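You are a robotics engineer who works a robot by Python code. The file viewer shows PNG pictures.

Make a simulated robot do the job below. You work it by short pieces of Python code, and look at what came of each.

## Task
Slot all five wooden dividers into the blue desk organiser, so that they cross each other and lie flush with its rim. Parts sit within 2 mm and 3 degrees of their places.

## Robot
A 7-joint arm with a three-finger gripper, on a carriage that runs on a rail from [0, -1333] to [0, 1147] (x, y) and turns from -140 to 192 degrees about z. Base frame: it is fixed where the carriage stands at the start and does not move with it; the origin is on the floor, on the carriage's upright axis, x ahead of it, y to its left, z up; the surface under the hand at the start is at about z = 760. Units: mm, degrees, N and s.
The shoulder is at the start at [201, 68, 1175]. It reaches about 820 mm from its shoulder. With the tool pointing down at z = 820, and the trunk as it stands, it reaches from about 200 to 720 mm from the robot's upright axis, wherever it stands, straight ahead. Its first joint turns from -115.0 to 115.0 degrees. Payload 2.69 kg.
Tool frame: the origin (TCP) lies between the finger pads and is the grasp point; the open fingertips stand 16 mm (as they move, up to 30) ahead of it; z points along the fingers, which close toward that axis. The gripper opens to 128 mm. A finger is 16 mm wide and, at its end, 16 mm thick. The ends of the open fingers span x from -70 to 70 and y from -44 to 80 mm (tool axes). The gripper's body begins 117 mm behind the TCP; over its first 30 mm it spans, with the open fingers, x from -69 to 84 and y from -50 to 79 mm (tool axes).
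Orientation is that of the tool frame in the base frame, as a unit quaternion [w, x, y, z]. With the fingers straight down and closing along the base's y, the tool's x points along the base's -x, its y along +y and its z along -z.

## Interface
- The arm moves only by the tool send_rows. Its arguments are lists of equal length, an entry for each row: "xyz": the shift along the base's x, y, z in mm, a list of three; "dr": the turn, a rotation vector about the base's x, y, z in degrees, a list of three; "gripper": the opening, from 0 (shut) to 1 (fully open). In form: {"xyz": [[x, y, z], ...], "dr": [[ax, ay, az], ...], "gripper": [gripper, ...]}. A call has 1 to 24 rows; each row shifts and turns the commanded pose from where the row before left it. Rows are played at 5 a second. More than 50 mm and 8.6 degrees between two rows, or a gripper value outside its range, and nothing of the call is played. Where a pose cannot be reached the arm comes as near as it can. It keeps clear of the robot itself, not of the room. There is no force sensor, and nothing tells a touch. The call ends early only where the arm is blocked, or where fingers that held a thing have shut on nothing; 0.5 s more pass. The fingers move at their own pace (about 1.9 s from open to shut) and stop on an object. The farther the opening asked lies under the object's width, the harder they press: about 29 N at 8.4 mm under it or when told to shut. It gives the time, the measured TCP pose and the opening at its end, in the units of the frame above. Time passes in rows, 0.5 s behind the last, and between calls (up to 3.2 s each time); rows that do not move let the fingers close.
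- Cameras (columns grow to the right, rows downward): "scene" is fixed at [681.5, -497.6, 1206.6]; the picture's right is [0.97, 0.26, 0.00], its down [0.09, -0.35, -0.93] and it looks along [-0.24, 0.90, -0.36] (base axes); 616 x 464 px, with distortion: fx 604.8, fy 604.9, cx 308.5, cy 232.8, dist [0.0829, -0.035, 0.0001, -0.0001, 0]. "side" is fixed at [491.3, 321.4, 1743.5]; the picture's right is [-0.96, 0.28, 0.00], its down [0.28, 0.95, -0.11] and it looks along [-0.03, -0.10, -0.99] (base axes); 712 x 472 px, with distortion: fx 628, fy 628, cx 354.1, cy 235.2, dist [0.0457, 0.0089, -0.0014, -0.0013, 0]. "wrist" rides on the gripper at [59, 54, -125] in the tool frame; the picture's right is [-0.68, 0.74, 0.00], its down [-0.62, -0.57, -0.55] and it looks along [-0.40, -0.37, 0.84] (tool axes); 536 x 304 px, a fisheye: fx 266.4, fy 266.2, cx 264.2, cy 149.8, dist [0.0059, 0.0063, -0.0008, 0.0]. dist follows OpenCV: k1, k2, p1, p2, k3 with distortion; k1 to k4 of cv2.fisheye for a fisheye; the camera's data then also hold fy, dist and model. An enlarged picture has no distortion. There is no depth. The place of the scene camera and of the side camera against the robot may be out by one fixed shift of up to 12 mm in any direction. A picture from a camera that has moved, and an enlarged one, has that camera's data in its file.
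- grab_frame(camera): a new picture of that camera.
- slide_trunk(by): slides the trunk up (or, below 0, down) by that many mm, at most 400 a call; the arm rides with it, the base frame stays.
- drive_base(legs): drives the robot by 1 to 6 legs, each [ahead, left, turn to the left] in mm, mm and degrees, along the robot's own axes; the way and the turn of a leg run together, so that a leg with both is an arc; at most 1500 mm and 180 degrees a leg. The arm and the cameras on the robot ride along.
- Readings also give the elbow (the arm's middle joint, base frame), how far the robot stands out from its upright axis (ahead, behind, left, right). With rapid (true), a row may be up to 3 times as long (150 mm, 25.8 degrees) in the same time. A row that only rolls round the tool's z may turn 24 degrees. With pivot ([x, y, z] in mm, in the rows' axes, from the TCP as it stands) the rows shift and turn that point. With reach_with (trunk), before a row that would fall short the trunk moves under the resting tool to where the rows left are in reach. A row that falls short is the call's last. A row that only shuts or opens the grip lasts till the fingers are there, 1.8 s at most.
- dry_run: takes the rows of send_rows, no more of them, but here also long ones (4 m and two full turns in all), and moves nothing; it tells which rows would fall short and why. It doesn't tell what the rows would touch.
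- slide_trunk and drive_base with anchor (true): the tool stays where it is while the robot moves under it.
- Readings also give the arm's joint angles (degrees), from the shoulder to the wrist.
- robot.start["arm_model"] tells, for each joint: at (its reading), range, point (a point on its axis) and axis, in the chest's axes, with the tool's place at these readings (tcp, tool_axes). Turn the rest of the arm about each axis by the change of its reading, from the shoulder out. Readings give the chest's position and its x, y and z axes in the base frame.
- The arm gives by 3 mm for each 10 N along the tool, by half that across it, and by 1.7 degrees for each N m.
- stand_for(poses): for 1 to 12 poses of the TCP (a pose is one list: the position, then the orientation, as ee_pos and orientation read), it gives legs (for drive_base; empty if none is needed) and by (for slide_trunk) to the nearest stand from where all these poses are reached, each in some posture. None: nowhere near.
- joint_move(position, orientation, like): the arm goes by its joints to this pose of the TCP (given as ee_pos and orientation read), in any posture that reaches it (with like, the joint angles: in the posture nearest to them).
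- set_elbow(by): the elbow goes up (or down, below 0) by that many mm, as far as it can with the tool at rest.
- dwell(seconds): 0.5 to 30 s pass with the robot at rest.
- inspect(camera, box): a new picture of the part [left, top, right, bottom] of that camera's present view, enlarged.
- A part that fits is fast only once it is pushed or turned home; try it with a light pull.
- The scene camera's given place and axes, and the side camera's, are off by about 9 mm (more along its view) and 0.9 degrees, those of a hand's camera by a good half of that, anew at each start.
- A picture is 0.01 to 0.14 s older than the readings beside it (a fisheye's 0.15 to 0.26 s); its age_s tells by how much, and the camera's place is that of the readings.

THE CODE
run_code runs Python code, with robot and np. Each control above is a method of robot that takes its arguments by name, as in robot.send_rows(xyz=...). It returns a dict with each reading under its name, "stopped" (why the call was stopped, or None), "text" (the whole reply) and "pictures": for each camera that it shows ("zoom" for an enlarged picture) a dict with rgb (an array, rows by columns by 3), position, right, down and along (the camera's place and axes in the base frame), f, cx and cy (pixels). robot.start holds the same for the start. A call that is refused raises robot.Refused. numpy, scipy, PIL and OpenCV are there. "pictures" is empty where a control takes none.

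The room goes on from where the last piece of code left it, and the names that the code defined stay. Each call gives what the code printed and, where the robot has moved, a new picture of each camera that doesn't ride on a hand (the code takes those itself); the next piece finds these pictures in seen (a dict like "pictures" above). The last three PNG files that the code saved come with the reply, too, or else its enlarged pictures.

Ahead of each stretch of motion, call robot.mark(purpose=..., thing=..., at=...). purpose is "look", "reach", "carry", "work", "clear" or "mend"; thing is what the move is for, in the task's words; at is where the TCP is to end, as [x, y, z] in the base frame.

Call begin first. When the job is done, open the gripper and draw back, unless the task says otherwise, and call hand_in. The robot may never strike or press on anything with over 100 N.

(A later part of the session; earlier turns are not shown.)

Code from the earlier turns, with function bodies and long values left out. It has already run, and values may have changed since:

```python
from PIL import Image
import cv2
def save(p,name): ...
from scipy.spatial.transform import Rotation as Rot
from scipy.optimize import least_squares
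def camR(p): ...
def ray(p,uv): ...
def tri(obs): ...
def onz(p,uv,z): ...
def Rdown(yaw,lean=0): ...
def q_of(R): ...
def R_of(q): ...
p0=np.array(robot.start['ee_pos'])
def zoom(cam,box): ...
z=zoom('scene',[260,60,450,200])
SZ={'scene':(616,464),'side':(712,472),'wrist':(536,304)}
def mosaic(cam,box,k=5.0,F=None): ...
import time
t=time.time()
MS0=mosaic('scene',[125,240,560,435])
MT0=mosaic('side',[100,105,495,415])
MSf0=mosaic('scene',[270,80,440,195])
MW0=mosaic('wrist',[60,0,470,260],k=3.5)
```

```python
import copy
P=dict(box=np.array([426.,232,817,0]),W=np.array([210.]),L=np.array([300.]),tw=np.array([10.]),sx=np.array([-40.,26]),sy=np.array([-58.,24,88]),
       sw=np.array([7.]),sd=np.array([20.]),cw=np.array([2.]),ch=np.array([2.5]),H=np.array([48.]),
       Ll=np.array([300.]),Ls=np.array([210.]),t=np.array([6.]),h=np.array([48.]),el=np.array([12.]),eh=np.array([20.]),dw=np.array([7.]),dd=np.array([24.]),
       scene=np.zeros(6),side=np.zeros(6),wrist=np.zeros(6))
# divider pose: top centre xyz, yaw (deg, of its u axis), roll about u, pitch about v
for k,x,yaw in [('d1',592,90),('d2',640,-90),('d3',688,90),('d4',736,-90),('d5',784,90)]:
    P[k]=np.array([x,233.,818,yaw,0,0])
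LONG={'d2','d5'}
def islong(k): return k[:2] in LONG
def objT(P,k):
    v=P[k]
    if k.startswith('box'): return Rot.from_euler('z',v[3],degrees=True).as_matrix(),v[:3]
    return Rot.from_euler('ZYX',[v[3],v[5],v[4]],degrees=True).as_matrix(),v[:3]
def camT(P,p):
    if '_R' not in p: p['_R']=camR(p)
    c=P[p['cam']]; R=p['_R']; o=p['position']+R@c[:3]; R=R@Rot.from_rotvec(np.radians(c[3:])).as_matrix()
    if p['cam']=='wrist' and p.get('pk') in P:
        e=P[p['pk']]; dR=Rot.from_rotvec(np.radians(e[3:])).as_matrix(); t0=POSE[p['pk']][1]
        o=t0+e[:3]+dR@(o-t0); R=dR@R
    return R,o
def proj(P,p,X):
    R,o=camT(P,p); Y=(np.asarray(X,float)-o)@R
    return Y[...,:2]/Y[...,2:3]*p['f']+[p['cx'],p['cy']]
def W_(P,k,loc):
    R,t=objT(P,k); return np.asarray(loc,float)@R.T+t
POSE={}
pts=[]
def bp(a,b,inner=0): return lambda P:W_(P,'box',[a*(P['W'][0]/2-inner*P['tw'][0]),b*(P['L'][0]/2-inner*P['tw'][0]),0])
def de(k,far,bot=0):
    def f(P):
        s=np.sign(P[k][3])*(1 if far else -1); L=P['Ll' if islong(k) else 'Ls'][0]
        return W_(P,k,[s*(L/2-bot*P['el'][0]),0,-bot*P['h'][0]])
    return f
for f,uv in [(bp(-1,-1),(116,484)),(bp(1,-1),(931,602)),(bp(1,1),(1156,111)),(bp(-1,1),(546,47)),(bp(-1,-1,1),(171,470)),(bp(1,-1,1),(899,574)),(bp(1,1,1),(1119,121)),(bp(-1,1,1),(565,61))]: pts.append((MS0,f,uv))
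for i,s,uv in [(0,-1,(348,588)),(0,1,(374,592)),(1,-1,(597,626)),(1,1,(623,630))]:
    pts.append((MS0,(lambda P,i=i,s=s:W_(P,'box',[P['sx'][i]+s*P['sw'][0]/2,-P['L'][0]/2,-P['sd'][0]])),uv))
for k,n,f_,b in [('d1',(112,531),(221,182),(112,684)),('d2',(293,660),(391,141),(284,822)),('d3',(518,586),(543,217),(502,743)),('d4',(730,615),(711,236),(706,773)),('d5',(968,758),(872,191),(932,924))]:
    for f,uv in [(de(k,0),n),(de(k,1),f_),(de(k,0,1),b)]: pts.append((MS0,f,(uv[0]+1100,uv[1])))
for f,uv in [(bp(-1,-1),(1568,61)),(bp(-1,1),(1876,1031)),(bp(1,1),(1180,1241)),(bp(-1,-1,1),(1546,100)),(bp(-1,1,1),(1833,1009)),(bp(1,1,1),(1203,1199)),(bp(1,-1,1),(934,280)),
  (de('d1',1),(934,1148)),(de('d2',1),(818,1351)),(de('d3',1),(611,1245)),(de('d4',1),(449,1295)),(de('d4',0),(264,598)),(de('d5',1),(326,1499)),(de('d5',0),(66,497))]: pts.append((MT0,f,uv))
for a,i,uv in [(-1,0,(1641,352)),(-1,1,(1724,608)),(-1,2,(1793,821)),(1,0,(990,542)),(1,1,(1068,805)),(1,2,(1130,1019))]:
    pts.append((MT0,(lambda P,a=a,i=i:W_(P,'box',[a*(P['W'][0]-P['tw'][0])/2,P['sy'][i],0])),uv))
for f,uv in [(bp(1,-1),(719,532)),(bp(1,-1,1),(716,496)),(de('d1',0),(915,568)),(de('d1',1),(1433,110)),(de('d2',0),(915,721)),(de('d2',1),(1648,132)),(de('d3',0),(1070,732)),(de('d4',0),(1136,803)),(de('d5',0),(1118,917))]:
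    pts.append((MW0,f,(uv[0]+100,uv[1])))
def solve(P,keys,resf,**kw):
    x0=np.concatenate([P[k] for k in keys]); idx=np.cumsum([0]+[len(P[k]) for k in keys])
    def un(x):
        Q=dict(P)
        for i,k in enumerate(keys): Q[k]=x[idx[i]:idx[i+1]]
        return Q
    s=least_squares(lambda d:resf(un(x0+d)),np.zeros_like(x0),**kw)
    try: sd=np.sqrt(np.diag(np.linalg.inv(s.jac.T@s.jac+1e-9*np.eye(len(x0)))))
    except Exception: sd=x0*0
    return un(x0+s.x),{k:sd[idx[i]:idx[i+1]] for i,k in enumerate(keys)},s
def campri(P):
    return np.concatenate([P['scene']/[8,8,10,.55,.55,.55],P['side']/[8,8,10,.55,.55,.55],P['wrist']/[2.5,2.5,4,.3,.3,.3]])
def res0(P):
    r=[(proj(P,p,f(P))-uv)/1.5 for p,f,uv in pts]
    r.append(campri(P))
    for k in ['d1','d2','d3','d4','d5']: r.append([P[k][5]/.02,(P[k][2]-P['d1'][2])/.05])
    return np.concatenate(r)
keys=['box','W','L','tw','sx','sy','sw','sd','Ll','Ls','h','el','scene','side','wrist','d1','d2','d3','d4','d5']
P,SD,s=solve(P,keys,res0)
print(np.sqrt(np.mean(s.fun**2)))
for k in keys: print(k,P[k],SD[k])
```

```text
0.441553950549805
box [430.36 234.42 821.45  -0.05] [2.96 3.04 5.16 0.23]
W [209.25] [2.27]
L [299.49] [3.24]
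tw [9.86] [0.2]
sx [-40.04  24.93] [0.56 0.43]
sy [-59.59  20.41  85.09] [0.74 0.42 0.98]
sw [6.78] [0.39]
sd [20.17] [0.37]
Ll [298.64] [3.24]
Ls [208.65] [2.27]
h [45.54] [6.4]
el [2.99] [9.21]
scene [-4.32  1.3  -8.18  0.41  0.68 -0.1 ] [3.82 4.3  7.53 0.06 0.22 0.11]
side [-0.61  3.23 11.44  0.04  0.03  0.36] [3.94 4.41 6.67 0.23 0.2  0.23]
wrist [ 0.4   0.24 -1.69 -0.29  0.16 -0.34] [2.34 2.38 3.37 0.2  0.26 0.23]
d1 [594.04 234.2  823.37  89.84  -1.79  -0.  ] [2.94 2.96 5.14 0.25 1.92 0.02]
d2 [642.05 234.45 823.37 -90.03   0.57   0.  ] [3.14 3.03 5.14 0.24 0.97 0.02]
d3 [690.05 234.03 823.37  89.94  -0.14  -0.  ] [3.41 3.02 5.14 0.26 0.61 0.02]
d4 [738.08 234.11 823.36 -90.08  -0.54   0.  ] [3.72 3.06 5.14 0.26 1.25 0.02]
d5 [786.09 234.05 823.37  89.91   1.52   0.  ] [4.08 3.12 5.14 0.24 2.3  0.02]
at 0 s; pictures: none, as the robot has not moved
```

```python
from scipy.ndimage import map_coordinates, gaussian_filter1d
def g(P,*ks): return [P[k][0] if len(P[k])==1 else P[k] for k in ks]
def box_geom(P):
    W,L,tw,sx,sy,sw,sd,cw,ch,H=g(P,'W','L','tw','sx','sy','sw','sd','cw','ch','H')
    E=[];B=[]
    for ax,half,oth,sl in [(0,W/2,L/2,sx),(1,L/2,W/2,sy)]:
        mk=(lambda u,v,w:[u,v,w]) if ax==0 else (lambda u,v,w:[v,u,w])
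        for s in (-1,1):
            for inner in (0,1):
                v=s*(oth-inner*tw); e=half-inner*tw
                br=[-e]+[c+d*(sw/2+cw) for c in sl for d in(-1,1)]+[e]
                for a,b in zip(br[::2],br[1::2]): E.append([mk(a,v,0),mk(b,v,0)])
                for c in sl:
                    for d in(-1,1): E.append([mk(c+d*sw/2,v,-ch),mk(c+d*sw/2,v,-sd)])
                    E.append([mk(c-sw/2,v,-sd),mk(c+sw/2,v,-sd)])
            br=[-half]+[c+d*(sw/2) for c in sl for d in(-1,1)]+[half]
            for a,b in zip(br[::2],br[1::2]): B.append([mk(a,s*oth,0),mk(b,s*(oth-tw),-sd)])
            B.append([mk(-half,s*oth,-sd),mk(half,s*(oth-tw),-H-6)])
    B=np.array(B,float); return np.array(E,float),np.stack([B.min(1),B.max(1)],1)
def div_geom(P,k):
    t,h,el,eh,dw,dd,cw,ch=g(P,'t','h','el','eh','dw','dd','cw','ch')
    lg=islong(k); L=P['Ll' if lg else 'Ls'][0]; sl=P['sy' if lg else 'sx']
    E=[];B=[]
    gaps=[c+d*(dw/2+cw) for c in sl for d in(-1,1)]
    for v in(-t/2,t/2):
        br=[-L/2]+(gaps if lg else [])+[L/2]
        for a,b in zip(br[::2],br[1::2]): E.append([[a,v,0],[b,v,0]])
        br=[-L/2+el+2]+([] if lg else gaps)+[L/2-el-2]
        for a,b in zip(br[::2],br[1::2]): E.append([[a,v,-h],[b,v,-h]])
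        for s in(-1,1):
            E.append([[s*L/2,v,0],[s*L/2,v,-eh]]);E.append([[s*L/2,v,-eh],[s*(L/2-el),v,-eh]]);E.append([[s*(L/2-el),v,-eh],[s*(L/2-el),v,-h]])
            for c in sl: E.append([[c+s*dw/2,v,-ch],[c+s*dw/2,v,-dd]] if lg else [[c+s*dw/2,v,-h+ch],[c+s*dw/2,v,-h+dd]])
        for c in sl:
            w=-dd if lg else -h+dd; E.append([[c-dw/2,v,w],[c+dw/2,v,w]])
    for s in(-1,1):
        for u,w in[(L/2,0),(L/2,-eh),(L/2-el,-h)]: E.append([[s*u,-t/2,w],[s*u,t/2,w]])
    gaps=[c+d*dw/2 for c in sl for d in(-1,1)]
    br=[-L/2+el]+gaps+[L/2-el]
    for a,b in zip(br[::2],br[1::2]): B.append([[a,-t/2,-h],[b,t/2,0]])
    for c in sl: B.append([[c-dw/2-1,-t/2,-h if lg else -h+dd],[c+dw/2+1,t/2,-dd if lg else 0]])
    for s in(-1,1): B.append([[s*L/2,-t/2,-eh],[s*(L/2-el-1),t/2,0]])
    B=np.array(B,float); return np.array(E,float),np.stack([B.min(1),B.max(1)],1)
def geom(P,k): return box_geom(P) if k.startswith('box') else div_geom(P,k)
def occluded(P,p,X,objs,sh=0.08):
    R,o=camT(P,p); occ=np.zeros(len(X),bool)
    for k in objs:
        if k=='rack':
            c=P['d3'][:3]; Ro=np.eye(3);to=c
            B=np.array([[[-113,s*69-8,-54],[113,s*69+8,-23]] for s in(-1,1)],float)
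        else: Ro,to=objT(P,k); B=geom(P,k)[1]
        a=(X-to)@Ro; d=(o-to)@Ro-a; d[np.abs(d)<1e-9]=1e-9
        for lo,hi in B:
            t1=(lo+sh-a)/d;t2=(hi-sh-a)/d
            tn=np.minimum(t1,t2).max(1);tf=np.maximum(t1,t2).min(1)
            occ|=(tn<tf)&(tf>0)&(tn<1)
    return occ
def profile(p,uv,n,tg,rng,al=3):
    if '_g' not in p: p['_g']=np.asarray(p['rgb'],np.float32)
    s=np.arange(-rng-3,rng+3.01,0.5); a=np.arange(-al,al+1)
    Q=uv[:,None,None,:]+s[None,:,None,None]*n[:,None,None,:]+a[None,None,:,None]*tg[:,None,None,:]
    V=np.stack([map_coordinates(p['_g'][...,c],[Q[...,1],Q[...,0]],order=1) for c in range(3)],-1).mean(2)
    return s,V
def iswood(c): return (c[...,0]>95)&(c[...,0]-c[...,2]>0.24*c[...,0])&(c[...,1]>0.68*c[...,0])
def isblue(c): return (c[...,2]>c[...,0]*1.25+5)&(c[...,2]>c[...,1]*1.12)
def isteal(c): return (c[...,1]>c[...,0]*1.25+4)&(c[...,2]<c[...,1]*1.08)&(c[...,2]>c[...,1]*0.7)
def find_edge(p,uv,n,tg,rng,col,thr=3.0):
    s,V=profile(p,uv,n,tg,rng)
    G=np.linalg.norm(gaussian_filter1d(V,1.6,axis=1,order=1),axis=2)*2
    Gw=G*np.exp(-0.5*(s/(rng*0.9))**2); Gw[:,np.abs(s)>rng]=0
    pk=np.zeros_like(G,bool); pk[:,1:-1]=(G[:,1:-1]>=G[:,:-2])&(G[:,1:-1]>=G[:,2:])
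    C=col(V); near=np.roll(C,5,1)|np.roll(C,-5,1)
    Gw=Gw*pk*near
    i=Gw.argmax(1).clip(1,len(s)-2); r=np.arange(len(uv))
    a,b,c=G[r,i-1],G[r,i],G[r,i+1]; off=s[i]+0.25*(a-c)/np.minimum(a-2*b+c,-1e-6)
    ok=(Gw[r,i]>0)&(b>thr)&(V.sum(2).min(1)>3)
    if col is not isteal: ok&=isteal(V).sum(1)<5
    return uv+off[:,None]*n,ok
def measure(P,p,k,rng,step=9):
    E=geom(P,k)[0]; Ew=W_(P,k,E); ids=[];ts=[]
    R,o=camT(P,p)
    for i,(a,b) in enumerate(Ew):
        Lm=np.linalg.norm(b-a); dist=np.linalg.norm((a+b)/2-o)
        if min((a-o)@R[:,2],(b-o)@R[:,2])>20: lp=np.linalg.norm(proj(P,p,a)-proj(P,p,b))
        else: lp=Lm/dist*p['f']
        if lp<11: continue
        n=int(np.clip(lp/step,1,30)); m=min(.5,6/lp)
        for t in (np.linspace(m,1-m,n) if n>1 else [.5]): ids.append(i);ts.append(t)
    if not ids: return None
    ids=np.array(ids);ts=np.array(ts)
    X=Ew[ids,0]+(Ew[ids,1]-Ew[ids,0])*ts[:,None]; uv=proj(P,p,X); h,w=p['rgb'].shape[:2]
    ok=~occluded(P,p,X,p['objs']+['rack'])&(uv[:,0]>rng+5)&(uv[:,1]>rng+5)&(uv[:,0]<w-rng-6)&(uv[:,1]<h-rng-6)&((X-o)@R[:,2]>20)
    ids,ts,X,uv=ids[ok],ts[ok],X[ok],uv[ok]
    if not len(ids): return None
    tg=proj(P,p,X+(Ew[ids,1]-Ew[ids,0])*.001)-uv; tg/=np.linalg.norm(tg,axis=1)[:,None]; n=tg[:,::-1]*[1,-1]
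    m,ok=find_edge(p,uv,n,tg,rng,isblue if k.startswith('box') else iswood)
    if not ok.any(): return None
    return dict(p=p,k=k,ids=ids[ok],ts=ts[ok],m=m[ok],n=n[ok])
def eres(P,o,cache=None):
    k=o['k']
    if cache is not None and k in cache: Ew=cache[k]
    else:
        Ew=W_(P,k,geom(P,k)[0])
        if cache is not None: cache[k]=Ew
    X=Ew[o['ids'],0]+(Ew[o['ids'],1]-Ew[o['ids'],0])*o['ts'][:,None]
    return ((proj(P,o['p'],X)-o['m'])*o['n']).sum(1)
def rob(r,c=1.0): return np.sign(r)*c*np.sqrt(np.log1p((r/c)**2))
def overlay(P,p,obs,name,crop=None,scale=1):
    im=np.ascontiguousarray(p['rgb']).copy()
    for k in p['objs']:
        Ew=W_(P,k,geom(P,k)[0]); R,o=camT(P,p)
        for a,b in Ew:
            X=a+(b-a)*np.linspace(0,1,int(np.linalg.norm(b-a)*1.2)+2)[:,None]
            X=X[~occluded(P,p,X,p['objs']+['rack'])&((X-o)@R[:,2]>20)]
            for u in proj(P,p,X):
                if 0<=u[0]<im.shape[1]-1 and 0<=u[1]<im.shape[0]-1: cv2.circle(im,(int(round(u[0])),int(round(u[1]))),1,(255,0,0),-1)
    for o in obs:
        if o['p'] is p:
            for u in o['m']: cv2.circle(im,(int(round(u[0])),int(round(u[1]))),1,(0,255,0),-1)
    if crop: im=im[crop[1]:crop[3],crop[0]:crop[2]]
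    s=min(scale,1500/max(im.shape[:2]))
    if s!=1: im=cv2.resize(im,None,fx=s,fy=s,interpolation=cv2.INTER_AREA if s<1 else cv2.INTER_CUBIC)
    Image.fromarray(im).save(name)
D5=['d1','d2','d3','d4','d5']
for p in (MS0,MT0,MW0): p['objs']=['box']+D5
P['h']=np.array([48.]);P['el']=np.array([11.5])
for k in D5: P[k][4]=0
# slots of the short dividers, from the wrist mosaic
def onplane(P,p,uv,k,v):
    R,o=camT(P,p); d=R@np.array([(uv[0]-p['cx'])/p['f'],(uv[1]-p['cy'])/p['f'],1]); Ro,to=objT(P,k)
    a=(o-to)@Ro; d=d@Ro; vv=v*np.sign(a[1]); return a+d*(vv-a[1])/d[1]
for k,uvs in [('d1',[(1070,400),(1212,268),(933,506),(931,528),(1340,136),(1372,130)]),('d3',[(1181,606),(1318,503)]),('d4',[(1272,663),(1407,568)]),('d2',[(930,653),(927,679),(1525,155),(1572,151)])]:
    for uv in uvs: print(k,P[k][3].round(),onplane(P,MW0,(uv[0]+100,uv[1]),k,3))
```

```text
d1 90.0 [-24.84   3.   -23.21]
d1 90.0 [ 37.61   3.   -27.82]
d1 90.0 [-92.6   3.  -47.2]
d1 90.0 [-93.64   3.   -19.68]
d1 90.0 [ 94.16   3.   -46.49]
d1 90.0 [ 95.13   3.   -20.94]
d3 90.0 [-39.52   3.   -27.01]
d3 90.0 [ 24.32   3.   -26.31]
d4 -90.0 [ 24.98  -3.   -26.42]
d4 -90.0 [-38.01  -3.   -26.64]
d2 -90.0 [138.41  -3.   -47.38]
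d2 -90.0 [140.07  -3.   -22.89]
d2 -90.0 [-138.74   -3.    -47.33]
d2 -90.0 [-139.42   -3.    -20.15]
at 0 s; pictures: none, as the robot has not moved
```

```python
P['d1'][3]=-90.1; P['el']=np.array([11.])
# fingers: per reading key: [radius of the finger circle, tip z, inward tilt]
P['rf']=np.array([8.])
def addpose(key,r):
    POSE[key]=(R_of(r['orientation']),np.array(r['ee_pos'],float),r['grip_width'])
    P[key]=np.zeros(6); w=r['grip_width']
    P['f'+key]=np.array([w/2+8,np.interp(w,[0,40,80,128],[30,29,25,16]),0.])
def toolT(P,key):
    R,t,_=POSE[key]; e=P[key]; return Rot.from_rotvec(np.radians(e[3:])).as_matrix()@R,t+e[:3]
FA=np.radians([90,210,330])
def fing_pts(P,p,spec):
    key=p['pk']; R,t=toolT(P,key); r,zt,ti=P['f'+key]; rf=P['rf'][0]; _,o=camT(P,p)
    i,side,back=spec[:,0].astype(int),spec[:,1],spec[:,2]
    rad=np.stack([np.cos(FA[i]),np.sin(FA[i]),0*back],1); ax=np.array([0,0,1.])-rad*np.radians(ti)
    C=(rad*r+[0,0,zt]-ax*back[:,None])@R.T+t; A=ax@R.T
    v=C-o; nn=np.cross(A,v); nn/=np.linalg.norm(nn,axis=1)[:,None]
    m=np.cross(nn,A); m/=np.linalg.norm(m,axis=1)[:,None]
    return C+nn*(side*rf)[:,None]-m*((side==0)*(rf-1.5))[:,None],A,nn
def fmeasure(P,p,rng,which=(0,1,2),tips=None):
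    tips=which if tips is None else tips
    spec=np.array([[i,s,b] for i in which for s in(-1,1) for b in np.arange(3,20,1.3)]+[[i,0,0] for i in tips for _ in range(4)],float)
    X,A,nn=fing_pts(P,p,spec); uv=proj(P,p,X); h,w=p['rgb'].shape[:2]
    tg=proj(P,p,X+np.where(spec[:,1:2]==0,nn,A)*.01)-uv; tg/=np.linalg.norm(tg,axis=1)[:,None]; n=tg[:,::-1]*[1,-1]
    m,ok=find_edge(p,uv,n,tg,rng,isteal)
    s,V=profile(p,m,n,tg,3); C=isteal(V); ok&=C[:,2]!=C[:,-3]
    ok&=(uv>rng+5).all(1)&(uv[:,0]<w-rng-6)&(uv[:,1]<h-rng-6)&~occluded(P,p,X,p['objs'])
    return dict(p=p,spec=spec[ok],m=m[ok],n=n[ok])
def fres(P,o):
    if not len(o['spec']): return np.zeros(0)
    return ((proj(P,o['p'],fing_pts(P,o['p'],o['spec'])[0])-o['m'])*o['n']).sum(1)
addpose('p0',robot.start)
MSf0['objs']=[]
for p in (MSf0,MT0,MW0): p['pk']='p0'
fo=[fmeasure(P,MSf0,25),fmeasure(P,MT0,20,(2,)),fmeasure(P,MW0,25)]
for o in fo:
    r=fres(P,o); print(o['p']['cam'],[(i,s,np.round(np.median(r[(o['spec'][:,0]==i)&(o['spec'][:,1]==s)]),1)) for i in range(3) for s in(-1,0,1) if ((o['spec'][:,0]==i)&(o['spec'][:,1]==s)).any()])
overlay(P,MSf0,fo,'a.png');overlay(P,MW0,fo,'b.png');overlay(P,MS0,fo,'c.png')
```

```text
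scene [(0, -1, np.float64(13.9)), (0, 0, np.float64(-17.1)), (0, 1, np.float64(15.8)), (1, -1, np.float64(17.5)), (1, 1, np.float64(19.5)), (2, -1, np.float64(10.8)), (2, 0, np.float64(-19.2)), (2, 1, np.float64(14.3))]
side [(2, 1, np.float64(-17.9))]
wrist [(1, -1, np.float64(13.4)), (1, 0, np.float64(14.7)), (1, 1, np.float64(10.4))]
at 0 s; pictures: a.png, b.png, c.png
```

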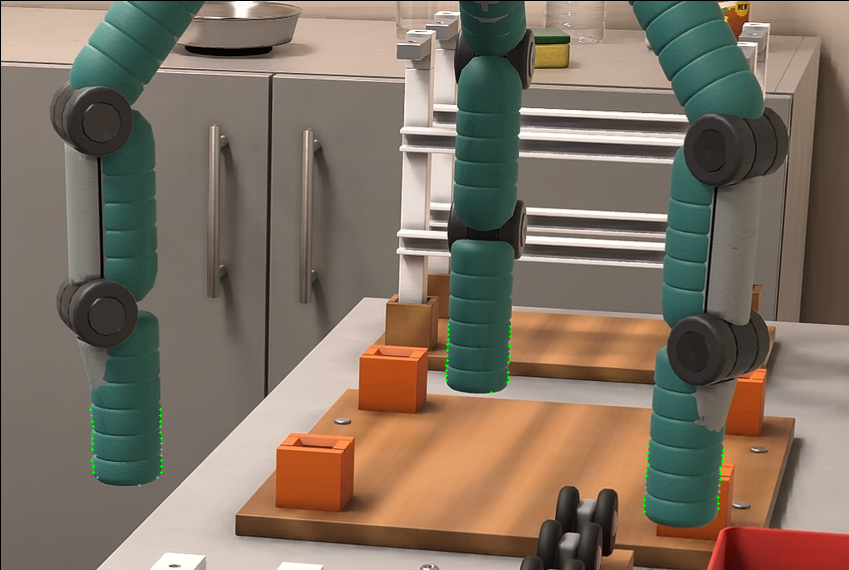

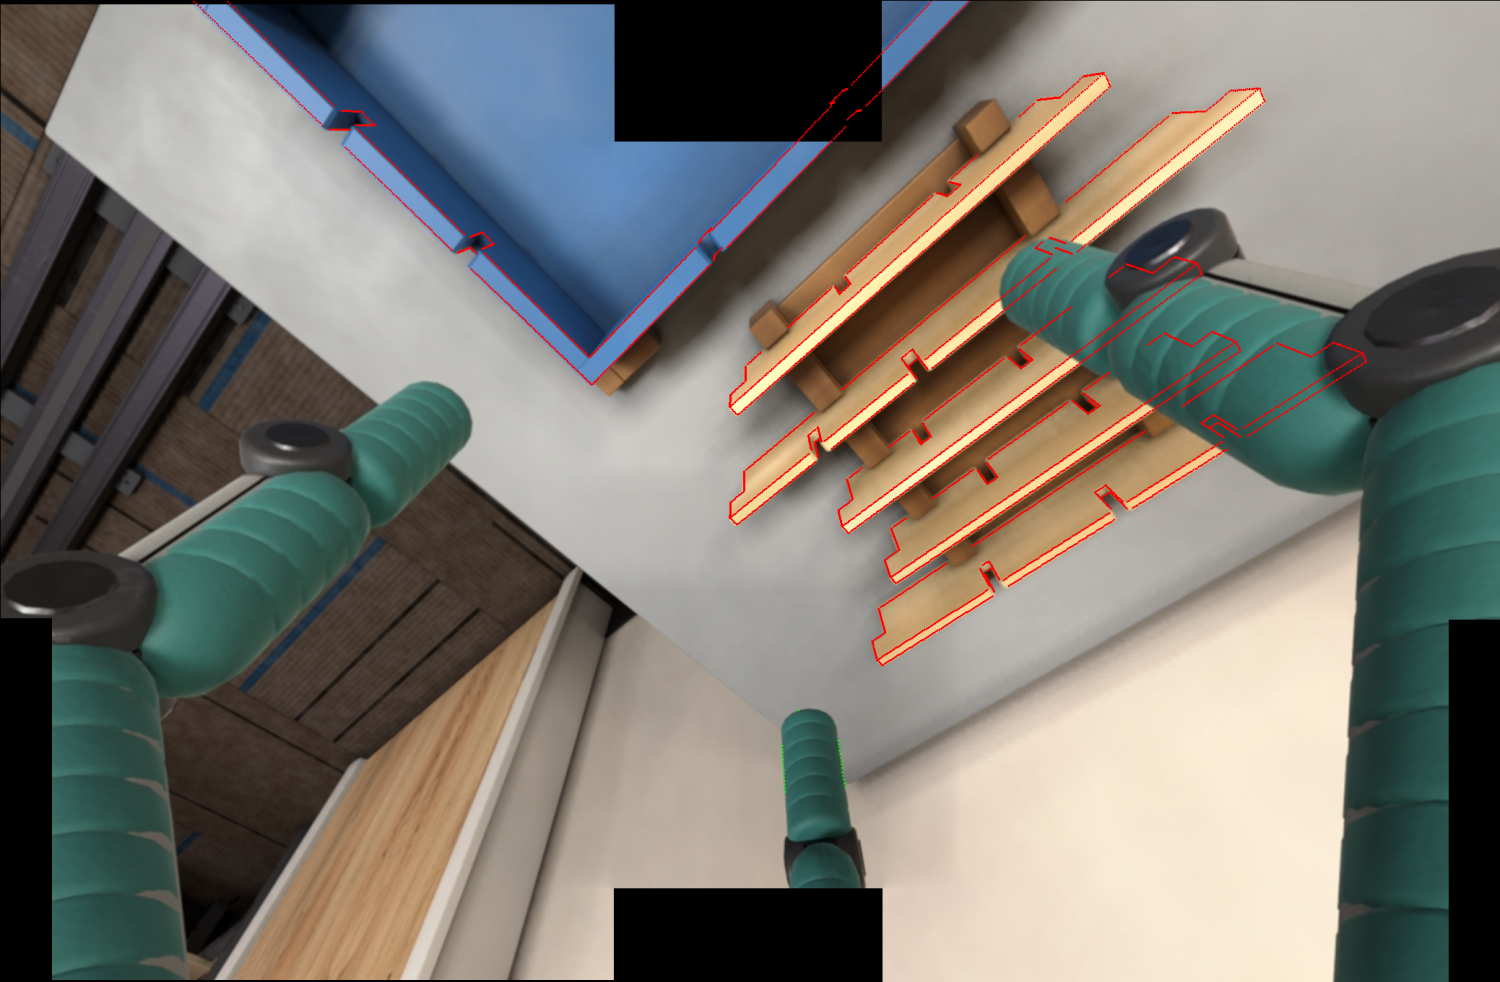

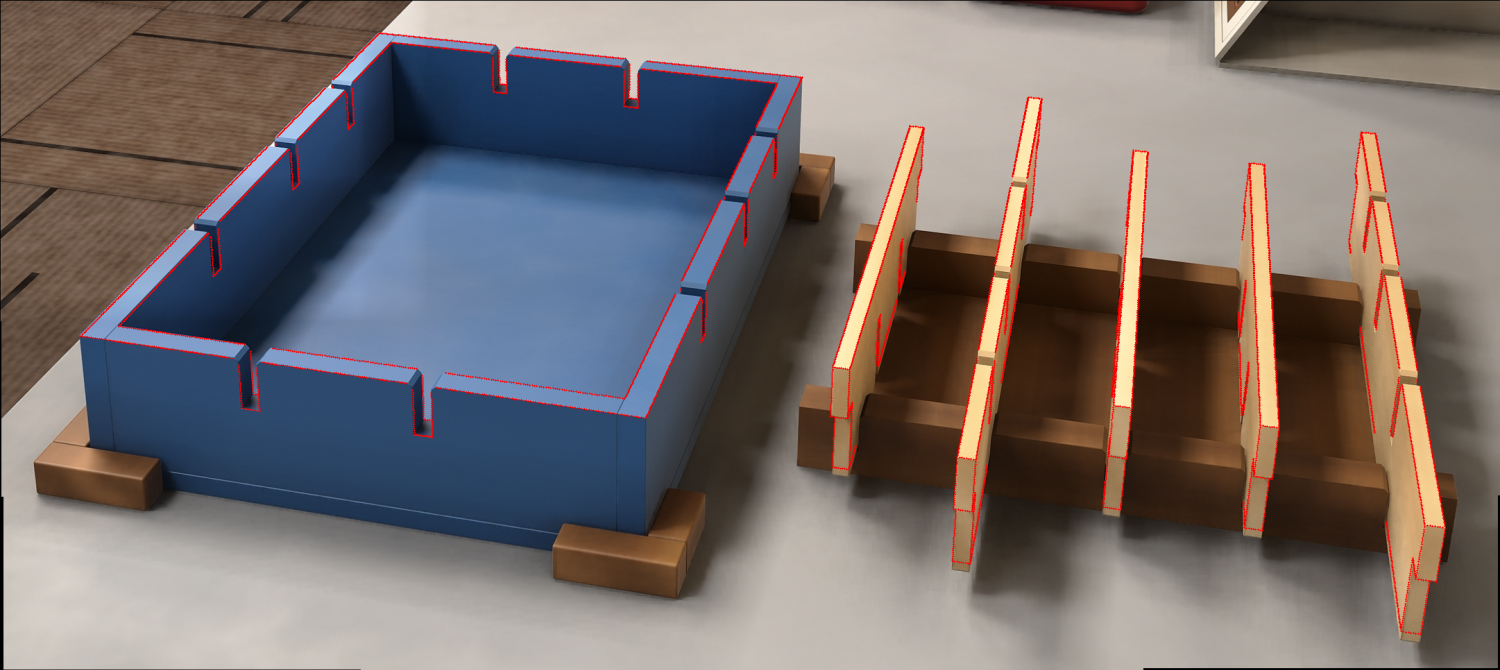

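```python
P['h']=np.array([50.]);P['dd']=np.array([25.])
def fshow(P,fo):
    for o in fo:
        r=fres(P,o); print(o['p']['cam'],o['p']['pk'],[(i,s,float(np.round(np.median(r[(o['spec'][:,0]==i)&(o['spec'][:,1]==s)]),1))) for i in range(3) for s in(-1,0,1) if ((o['spec'][:,0]==i)&(o['spec'][:,1]==s)).any()])
def fmeasure(P,p,rng,which=(0,1,2),tips=None):
    tips=which if tips is None else tips
    spec=np.array([[i,s,b] for i in which for s in(-1,1) for b in np.arange(3,18,1.3)]+[[i,0,0] for i in tips for _ in range(4)],float)
    X,A,nn=fing_pts(P,p,spec); uv=proj(P,p,X); h,w=p['rgb'].shape[:2]
    tg=proj(P,p,X+np.where(spec[:,1:2]==0,nn,A)*.01)-uv; tg/=np.linalg.norm(tg,axis=1)[:,None]; n=tg[:,::-1]*[1,-1]
    out=proj(P,p,X+np.where(spec[:,1:2]==0,A,nn*spec[:,1:2])*.01)-uv; n*=np.sign((n*out).sum(1))[:,None]
    s,V=profile(p,uv,n,tg,rng); C=isteal(V).astype(float); T=-gaussian_filter1d(C,3,axis=1,order=1)*np.exp(-.5*(s/rng)**2)
    ok0=T.max(1)>.05; uv2=uv+s[T.argmax(1)][:,None]*n
    m,ok=find_edge(p,uv2,n,tg,3,isteal,thr=2)
    ok&=ok0&(uv>5).all(1)&(uv[:,0]<w-6)&(uv[:,1]<h-6)&~occluded(P,p,X,p['objs'])
    return dict(p=p,spec=spec[ok],m=m[ok],n=n[ok])
PICS=[MS0,MT0,MW0]
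FP=[(MSf0,(0,1,2),None),(MT0,(2,),None),(MW0,(0,1,2),None)]
def posepri(P,keys):
    r=[]
    for k in keys:
        if k in POSE: r.append(P[k]/[.3,.3,.3,.08,.08,.08])
        if k[0]=='f' and k[1:] in POSE:
            w=POSE[k[1:]][2]; r.append([(P[k][0]-w/2-8)/.7,(P[k][1]-16)/.5 if w>126 else (P[k][1]-28)/5,P[k][2]/2])
    return np.concatenate(r) if r else np.zeros(0)
def mkres(eo,fo,keys,extra=None,c=1.0):
    def f(P):
        ca={}
        r=[rob(eres(P,o,ca),c)/1.5 for o in eo]+[rob(fres(P,o),c*2)/2.5 for o in fo]+[campri(P),posepri(P,keys)]
        if extra: r.append(extra(P))
        return np.concatenate(r)
    return f
def rackpri(P): return np.concatenate([[P[k][5]/.02,(P[k][2]-P['d1'][2])/.05] for k in D5])
GK=['box','W','L','tw','sx','sy','sw','sd','Ll','Ls','h','el','eh','t','dw','dd','scene','side','wrist','rf']+D5
keys=GK+['p0','fp0']
for rng,frng,c in [(5,50,30),(4,15,2),(3,6,.8)]:
    eo=[o for o in (measure(P,p,k,rng) for p in PICS for k in p['objs']) if o]
    fo=[fmeasure(P,p,frng,w,t) for p,w,t in FP]
    P,SD,s=solve(P,keys,mkres(eo,fo,keys,rackpri,c),max_nfev=12)
    print(len(s.fun),np.sqrt(np.mean(s.fun**2)))
for k in keys: print(k,P[k],SD[k])
fshow(P,fo)
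overlay(P,MW0,fo+eo,'b.png');overlay(P,MT0,fo+eo,'c.png')
```

```text
4180 0.46578893493556545
4221 0.32353328550275257
4223 0.23263111818443066
box [434.81 227.17 819.21  -0.04] [0.96 0.64 1.56 0.1 ]
W [210.33] [1.42]
L [300.46] [2.03]
tw [9.96] [0.07]
sx [-40.04  25.08] [0.28 0.18]
sy [-60.13  20.07  85.19] [0.43 0.19 0.59]
sw [7.07] [0.11]
sd [20.52] [0.22]
Ll [299.45] [2.03]
Ls [209.35] [1.42]
h [51.68] [0.39]
el [10.11] [0.13]
eh [19.65] [0.19]
t [6.] [0.05]
dw [6.77] [0.13]
dd [26.46] [0.33]
scene [ -1.79   6.1  -16.82   0.39   0.7   -0.13] [1.3  0.81 4.75 0.01 0.09 0.04]
side [-6.63 -1.72 12.58  0.05  0.01  0.33] [1.02 1.08 4.82 0.06 0.04 0.1 ]
wrist [-0.65  5.62  4.74 -0.31  0.04 -0.35] [0.31 0.38 1.11 0.08 0.09 0.06]
rf [7.81] [0.07]
d1 [599.06 227.03 821.16 -90.07   0.12   0.  ] [0.4  0.61 1.55 0.1  0.07 0.02]
d2 [647.17 227.02 821.17 -90.05   0.08   0.  ] [0.63 0.62 1.55 0.1  0.07 0.02]
d3 [695.27 227.01 821.17  89.96  -0.01  -0.  ] [0.92 0.64 1.55 0.1  0.08 0.02]
d4 [743.37 226.99 821.16 -90.04   0.07   0.  ] [1.23 0.67 1.55 0.1  0.08 0.02]
d5 [791.47 226.9  821.15  89.96  -0.1    0.  ] [1.54 0.71 1.55 0.1  0.08 0.02]
p0 [-0.01  0.02  0.01 -0.02 -0.04  0.02] [0.3  0.3  0.3  0.07 0.07 0.08]
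fp0 [72.04 16.02  1.91] [0.49 0.49 0.72]
scene p0 [(0, -1, -0.4), (0, 0, 0.1), (0, 1, 0.0), (1, -1, -0.1), (1, 0, 0.7), (1, 1, -0.8), (2, -1, 0.6), (2, 0, -0.3), (2, 1, -0.1)]
side p0 [(2, -1, 6.5), (2, 0, -2.8), (2, 1, -0.1)]
wrist p0 [(0, -1, 0.1), (0, 0, -5.8), (0, 1, 2.1), (1, -1, -0.1), (1, 0, 1.3), (1, 1, -0.7), (2, -1, 1.1), (2, 0, -1.6), (2, 1, 0.5)]
at 0 s; pictures: b.png, c.png
```

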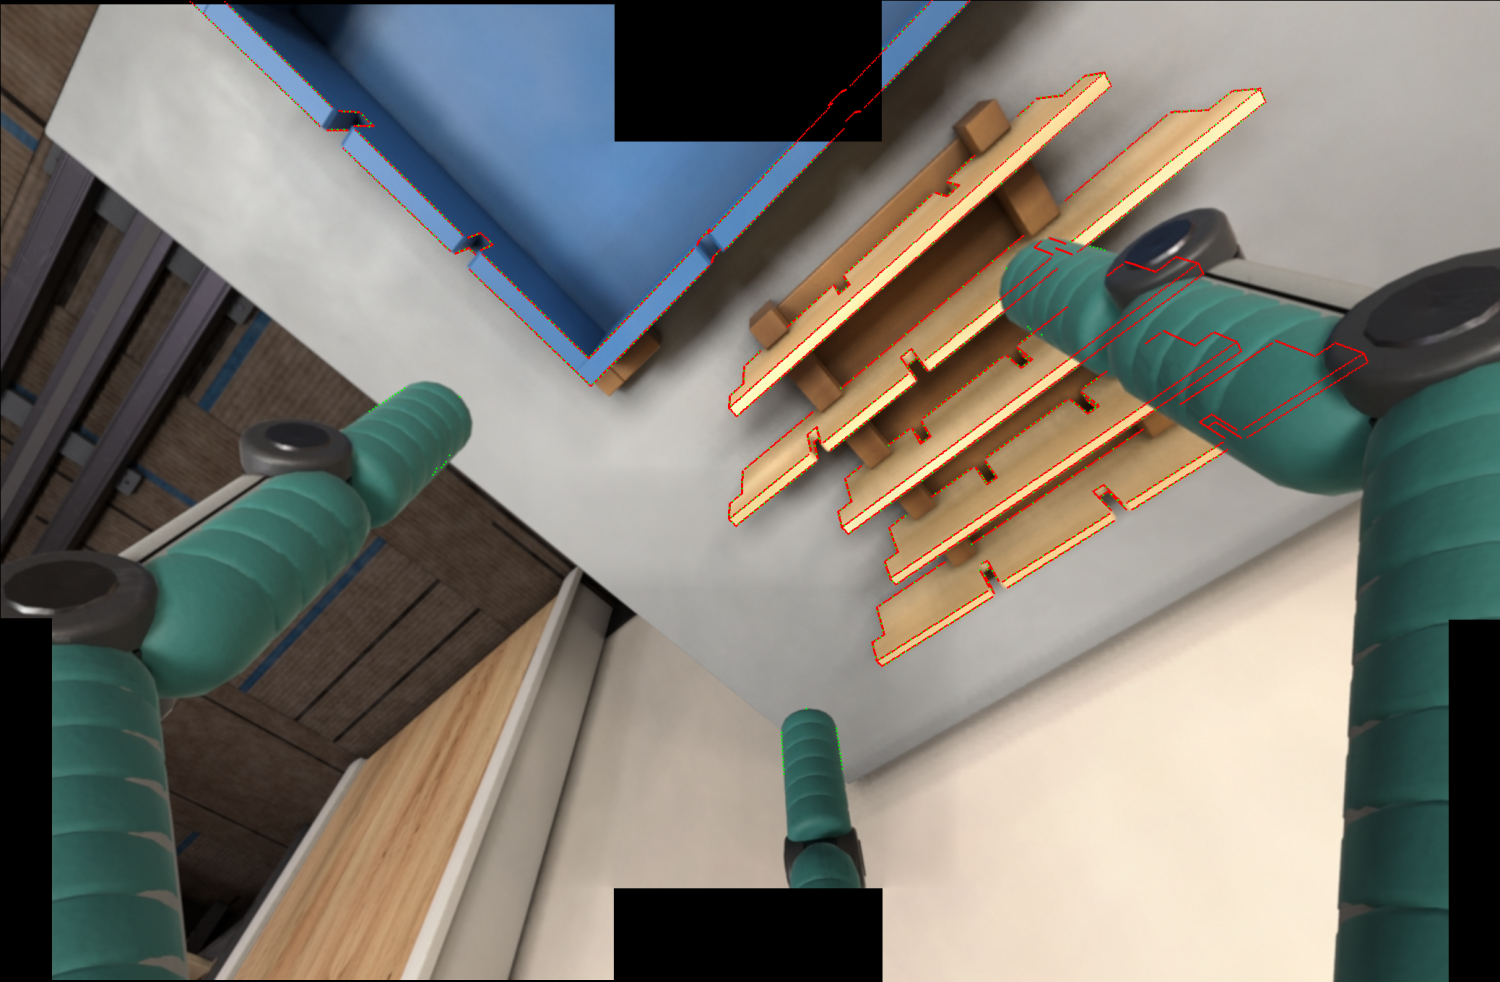

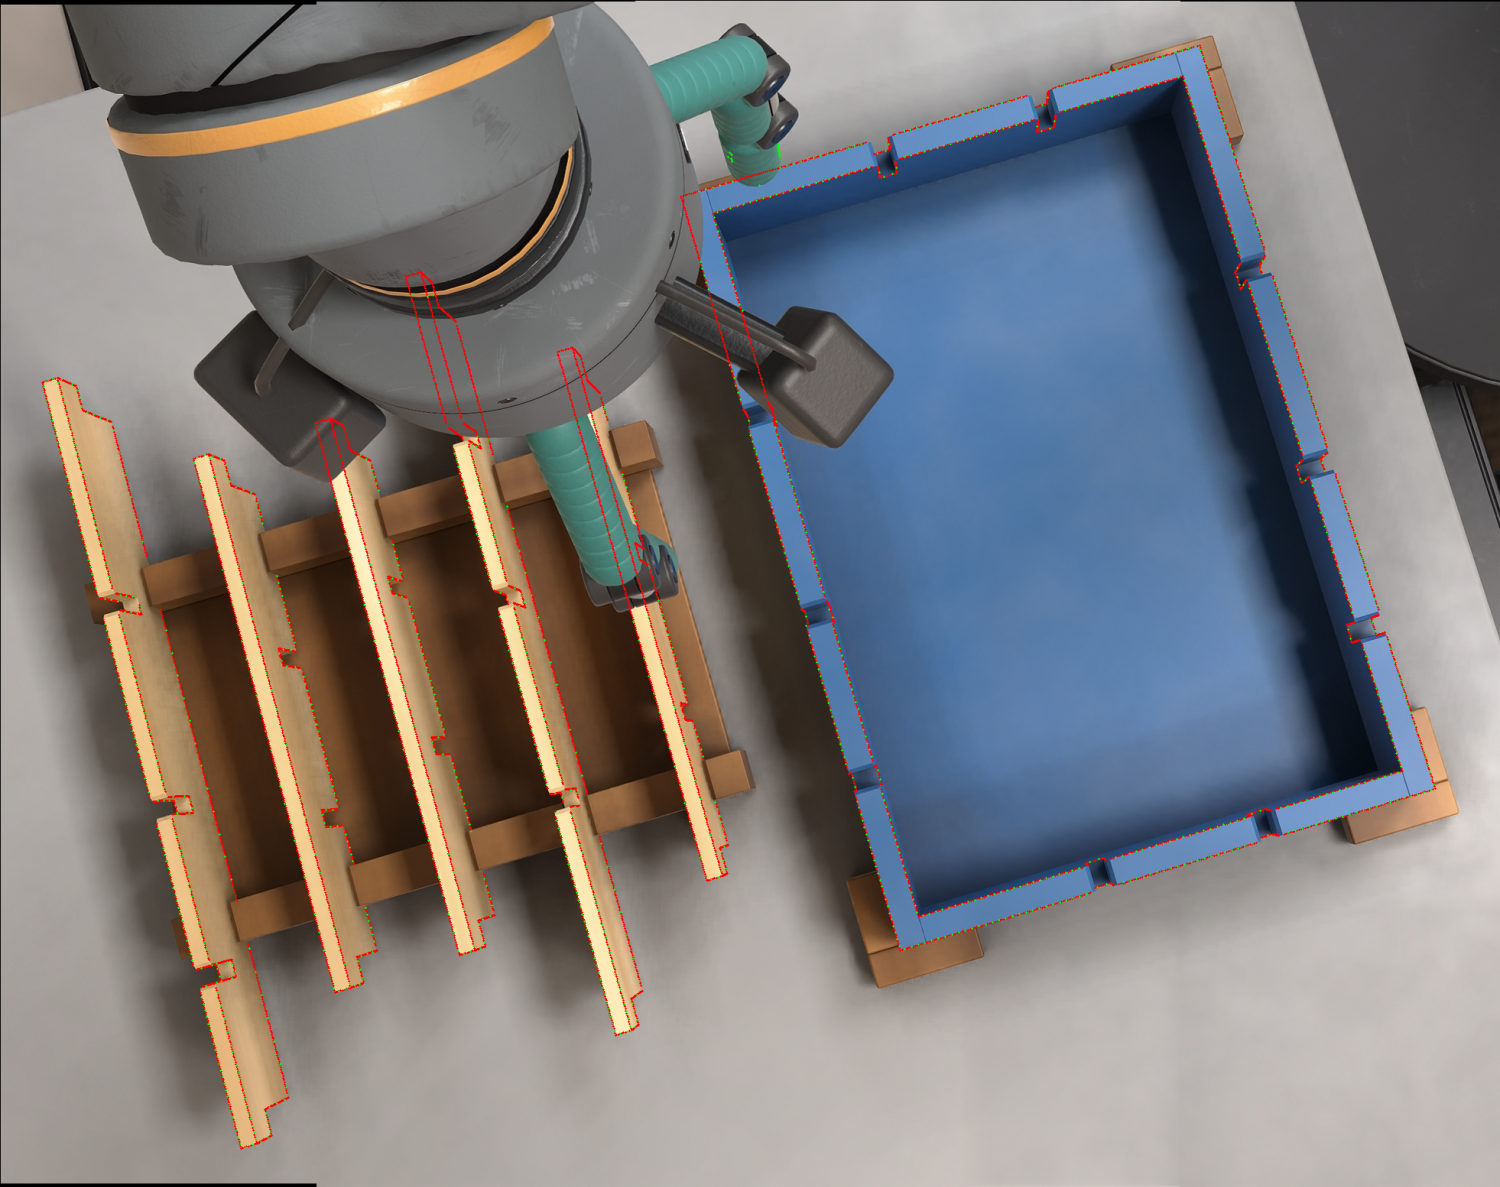

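```python
from scipy.spatial.transform import Slerp
def show(r):
    R=R_of(r['orientation']); e=Rot.from_matrix(R@CMD['R'].T).as_rotvec(degrees=True)
    print('t',r['time'],'pos',r['ee_pos'],'err',np.array(r['ee_pos'])-CMD['p'],e,'grip',r['grip_width'],'q',r['joint angles'],'chest',r['chest position'],'stopped',r['stopped'])
def plan(way,v=38,w=8.2,nmin=3,blend=25):
    # way: list of (pos,R,opening mm); smooth path through the way points
    ps=[CMD['p']]+[np.array(a[0],float) for a in way]; Rs=Rot.from_matrix([CMD['R']]+[a[1] for a in way]); gs=[CMD['g']]+[a[2] for a in way]
    d=[max(np.linalg.norm(ps[i+1]-ps[i])/v,np.degrees((Rs[i+1]*Rs[i].inv()).magnitude())/w,1e-3) for i in range(len(way))]
    s=np.concatenate([[0],np.cumsum(d)]); n=nmin
    while True:
        pr=np.minimum(1,np.minimum(np.arange(n)+.8,n-np.arange(n)-.3)/2.2)
        if pr.sum()>=s[-1]: break
        n+=1
    u=np.minimum(np.cumsum(pr)/pr.sum()*s[-1],s[-1]); ps=np.array(ps)
    return [(np.array([np.interp(x,s,ps[:,j]) for j in range(3)]),Slerp(s,Rs)(x).as_matrix(),float(np.interp(x,s,gs))) for x in u]
def torows(seq):
    p,R=CMD['p'],CMD['R']; o=dict(xyz=[],dr=[],gripper=[])
    for a,B,gg in seq:
        o['xyz'].append([float(x) for x in np.array(a)-p]);o['dr'].append([float(x) for x in Rot.from_matrix(B@R.T).as_rotvec(degrees=True)]);o['gripper'].append(float(np.clip(gg/128,0,1)));p,R=np.array(a,float),B
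    return o
def play(seq):
    global LAST
    nc=int(np.ceil(len(seq)/24)); m=int(np.ceil(len(seq)/nc))
    for i in range(0,len(seq),m):
        part=seq[i:i+m]; r=robot.send_rows(**torows(part)); CMD.update(p=np.array(part[-1][0],float),R=part[-1][1],g=part[-1][2]); LAST=r
        if r['stopped']: print(r['text']); break
    show(r); return r
CMD=dict(p=p0.copy(),R=Rdown(0),g=128.)
OFF=3.67
gp=np.array([P['d2'][0]+OFF,P['d2'][1]+4,875])
robot.mark(purpose='reach',thing='first long wooden divider',at=[float(x) for x in gp])
r=robot.drive_base(legs=[[0,224,0]],anchor=True); show(r); print(r['text'])
r=robot.slide_trunk(by=-72); CMD['p'][2]-=72; show(r)
```

```text
t 5.1 pos [569.9, 162.4, 1041.0] err [ 1.2 -1.2 -0.2] [ 0.    0.11 -0.11] grip 127.9 q [-5.2, 17.2, 25.7, 102.6, -16.3, 60.5, -28.2] chest [0.8, 223.2, 1194.8] stopped None
time: 5.1
ee_pos: [569.9, 162.4, 1041.0]
orientation: [-0.001, 0.001, 1.0, 0.0]
grip_width: 127.9
joint angles: [-5.2, 17.2, 25.7, 102.6, -16.3, 60.5, -28.2]
elbow: [368.3, 204.4, 1437.8]
trunk travel left (down, up): [-812.0, 178.0]
robot x, y, heading: [0.6, 223.4, -0.1]
stands out: [650.0, 219.0, 1134.0, 1766.0]
chest position: [0.8, 223.2, 1194.8]
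chest axes: [[1.0, -0.0001, 0.0], [0.0001, 1.0, 0.0004], [0.0, -0.0004, 1.0]]
t 6.5 pos [569.6, 161.3, 970.8] err [ 0.9 -2.3  1.6] [ 0.    0.11 -0.11] grip 127.9 q [-4.9, 16.8, 25.6, 102.6, -16.3, 60.6, -28.2] chest [-1.2, 223.9, 1122.9] stopped None
at 7 s; pictures: scene, side
```

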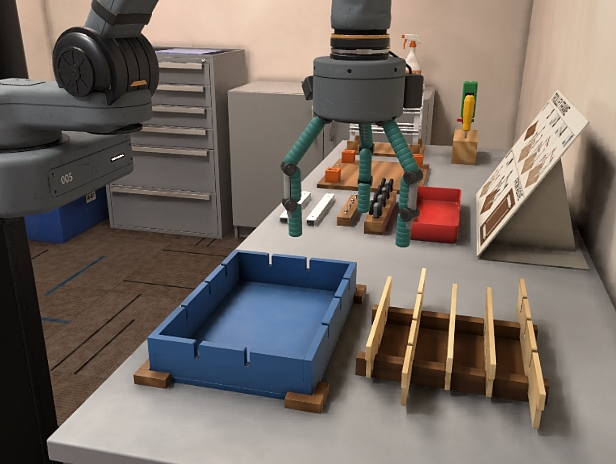

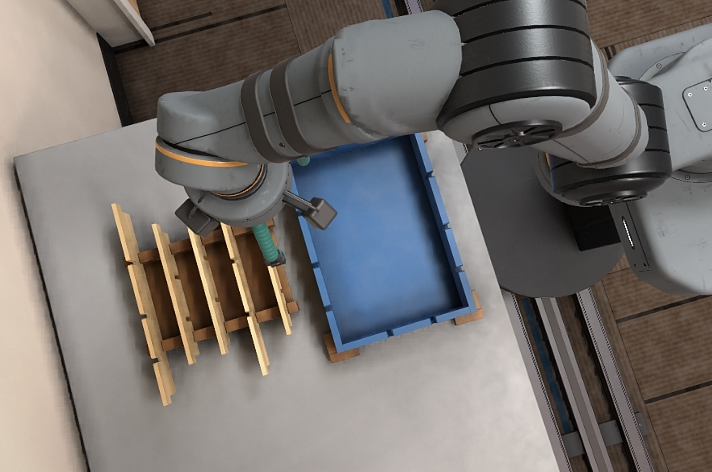

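```python
BASE={c:dict(robot.start['pictures'][c],cam=c) for c in('scene','side')}
for c in BASE: BASE[c]['position']=np.array(BASE[c]['position'],float)
def boxfor(cam,X,m=14):
    uv=proj(P,BASE[cam],np.array(X,float)); return [*(uv.min(0)-m),*(uv.max(0)+m)]
def snap(key,objs,wk=2.6):
    r=robot.grab_frame(camera='wrist'); rr=r if 'ee_pos' in r else LAST
    addpose(key,rr); R,t,w=POSE[key]
    rad=w/2+16
    X=[t+R@np.array([rad*np.cos(a),rad*np.sin(a),z]) for a in FA for z in(-5,32)]
    a=mosaic('scene',boxfor('scene',X)); b=mosaic('wrist',[50,0,486,304],k=wk)
    for p in(a,b): p['pk']=key;p['objs']=list(objs)
    return a,b
LAST=r
S1,W1=snap('p1',['box']+D5)
print(W1['position'],POSE['p1'][1],POSE['p1'][0].T@(W1['position']-POSE['p1'][1]),POSE['p0'][0].T@(MW0['position']-POSE['p0'][1]))
CMD['p']=np.array([569.4,162.3,969.7])
seq=plan([(gp,Rdown(90),40)])
print(len(seq),robot.dry_run(**torows(seq))['text'])
r=play(seq)
S2,W2=snap('p2',['box']+D5)
overlay(P,S2,[],'a.png');overlay(P,W2,[],'b.png')
```

```text
[ 510.1  215.8 1095.6] [569.6 161.3 970.8] [  59.86   54.38 -124.68] [  60.35   51.98 -124.48]
13 every row is in reach
t 9.5 pos [649.0, 230.7, 874.8] err [-1.84 -0.32 -0.2 ] [-0.16  0.16 -0.32] grip 39.6 q [1.6, -3.3, 48.4, 84.4, -15.0, 55.2, -102.4] chest [-0.9, 224.0, 1122.9] stopped None
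at 10 s; pictures: scene, side, a.png, b.png
```

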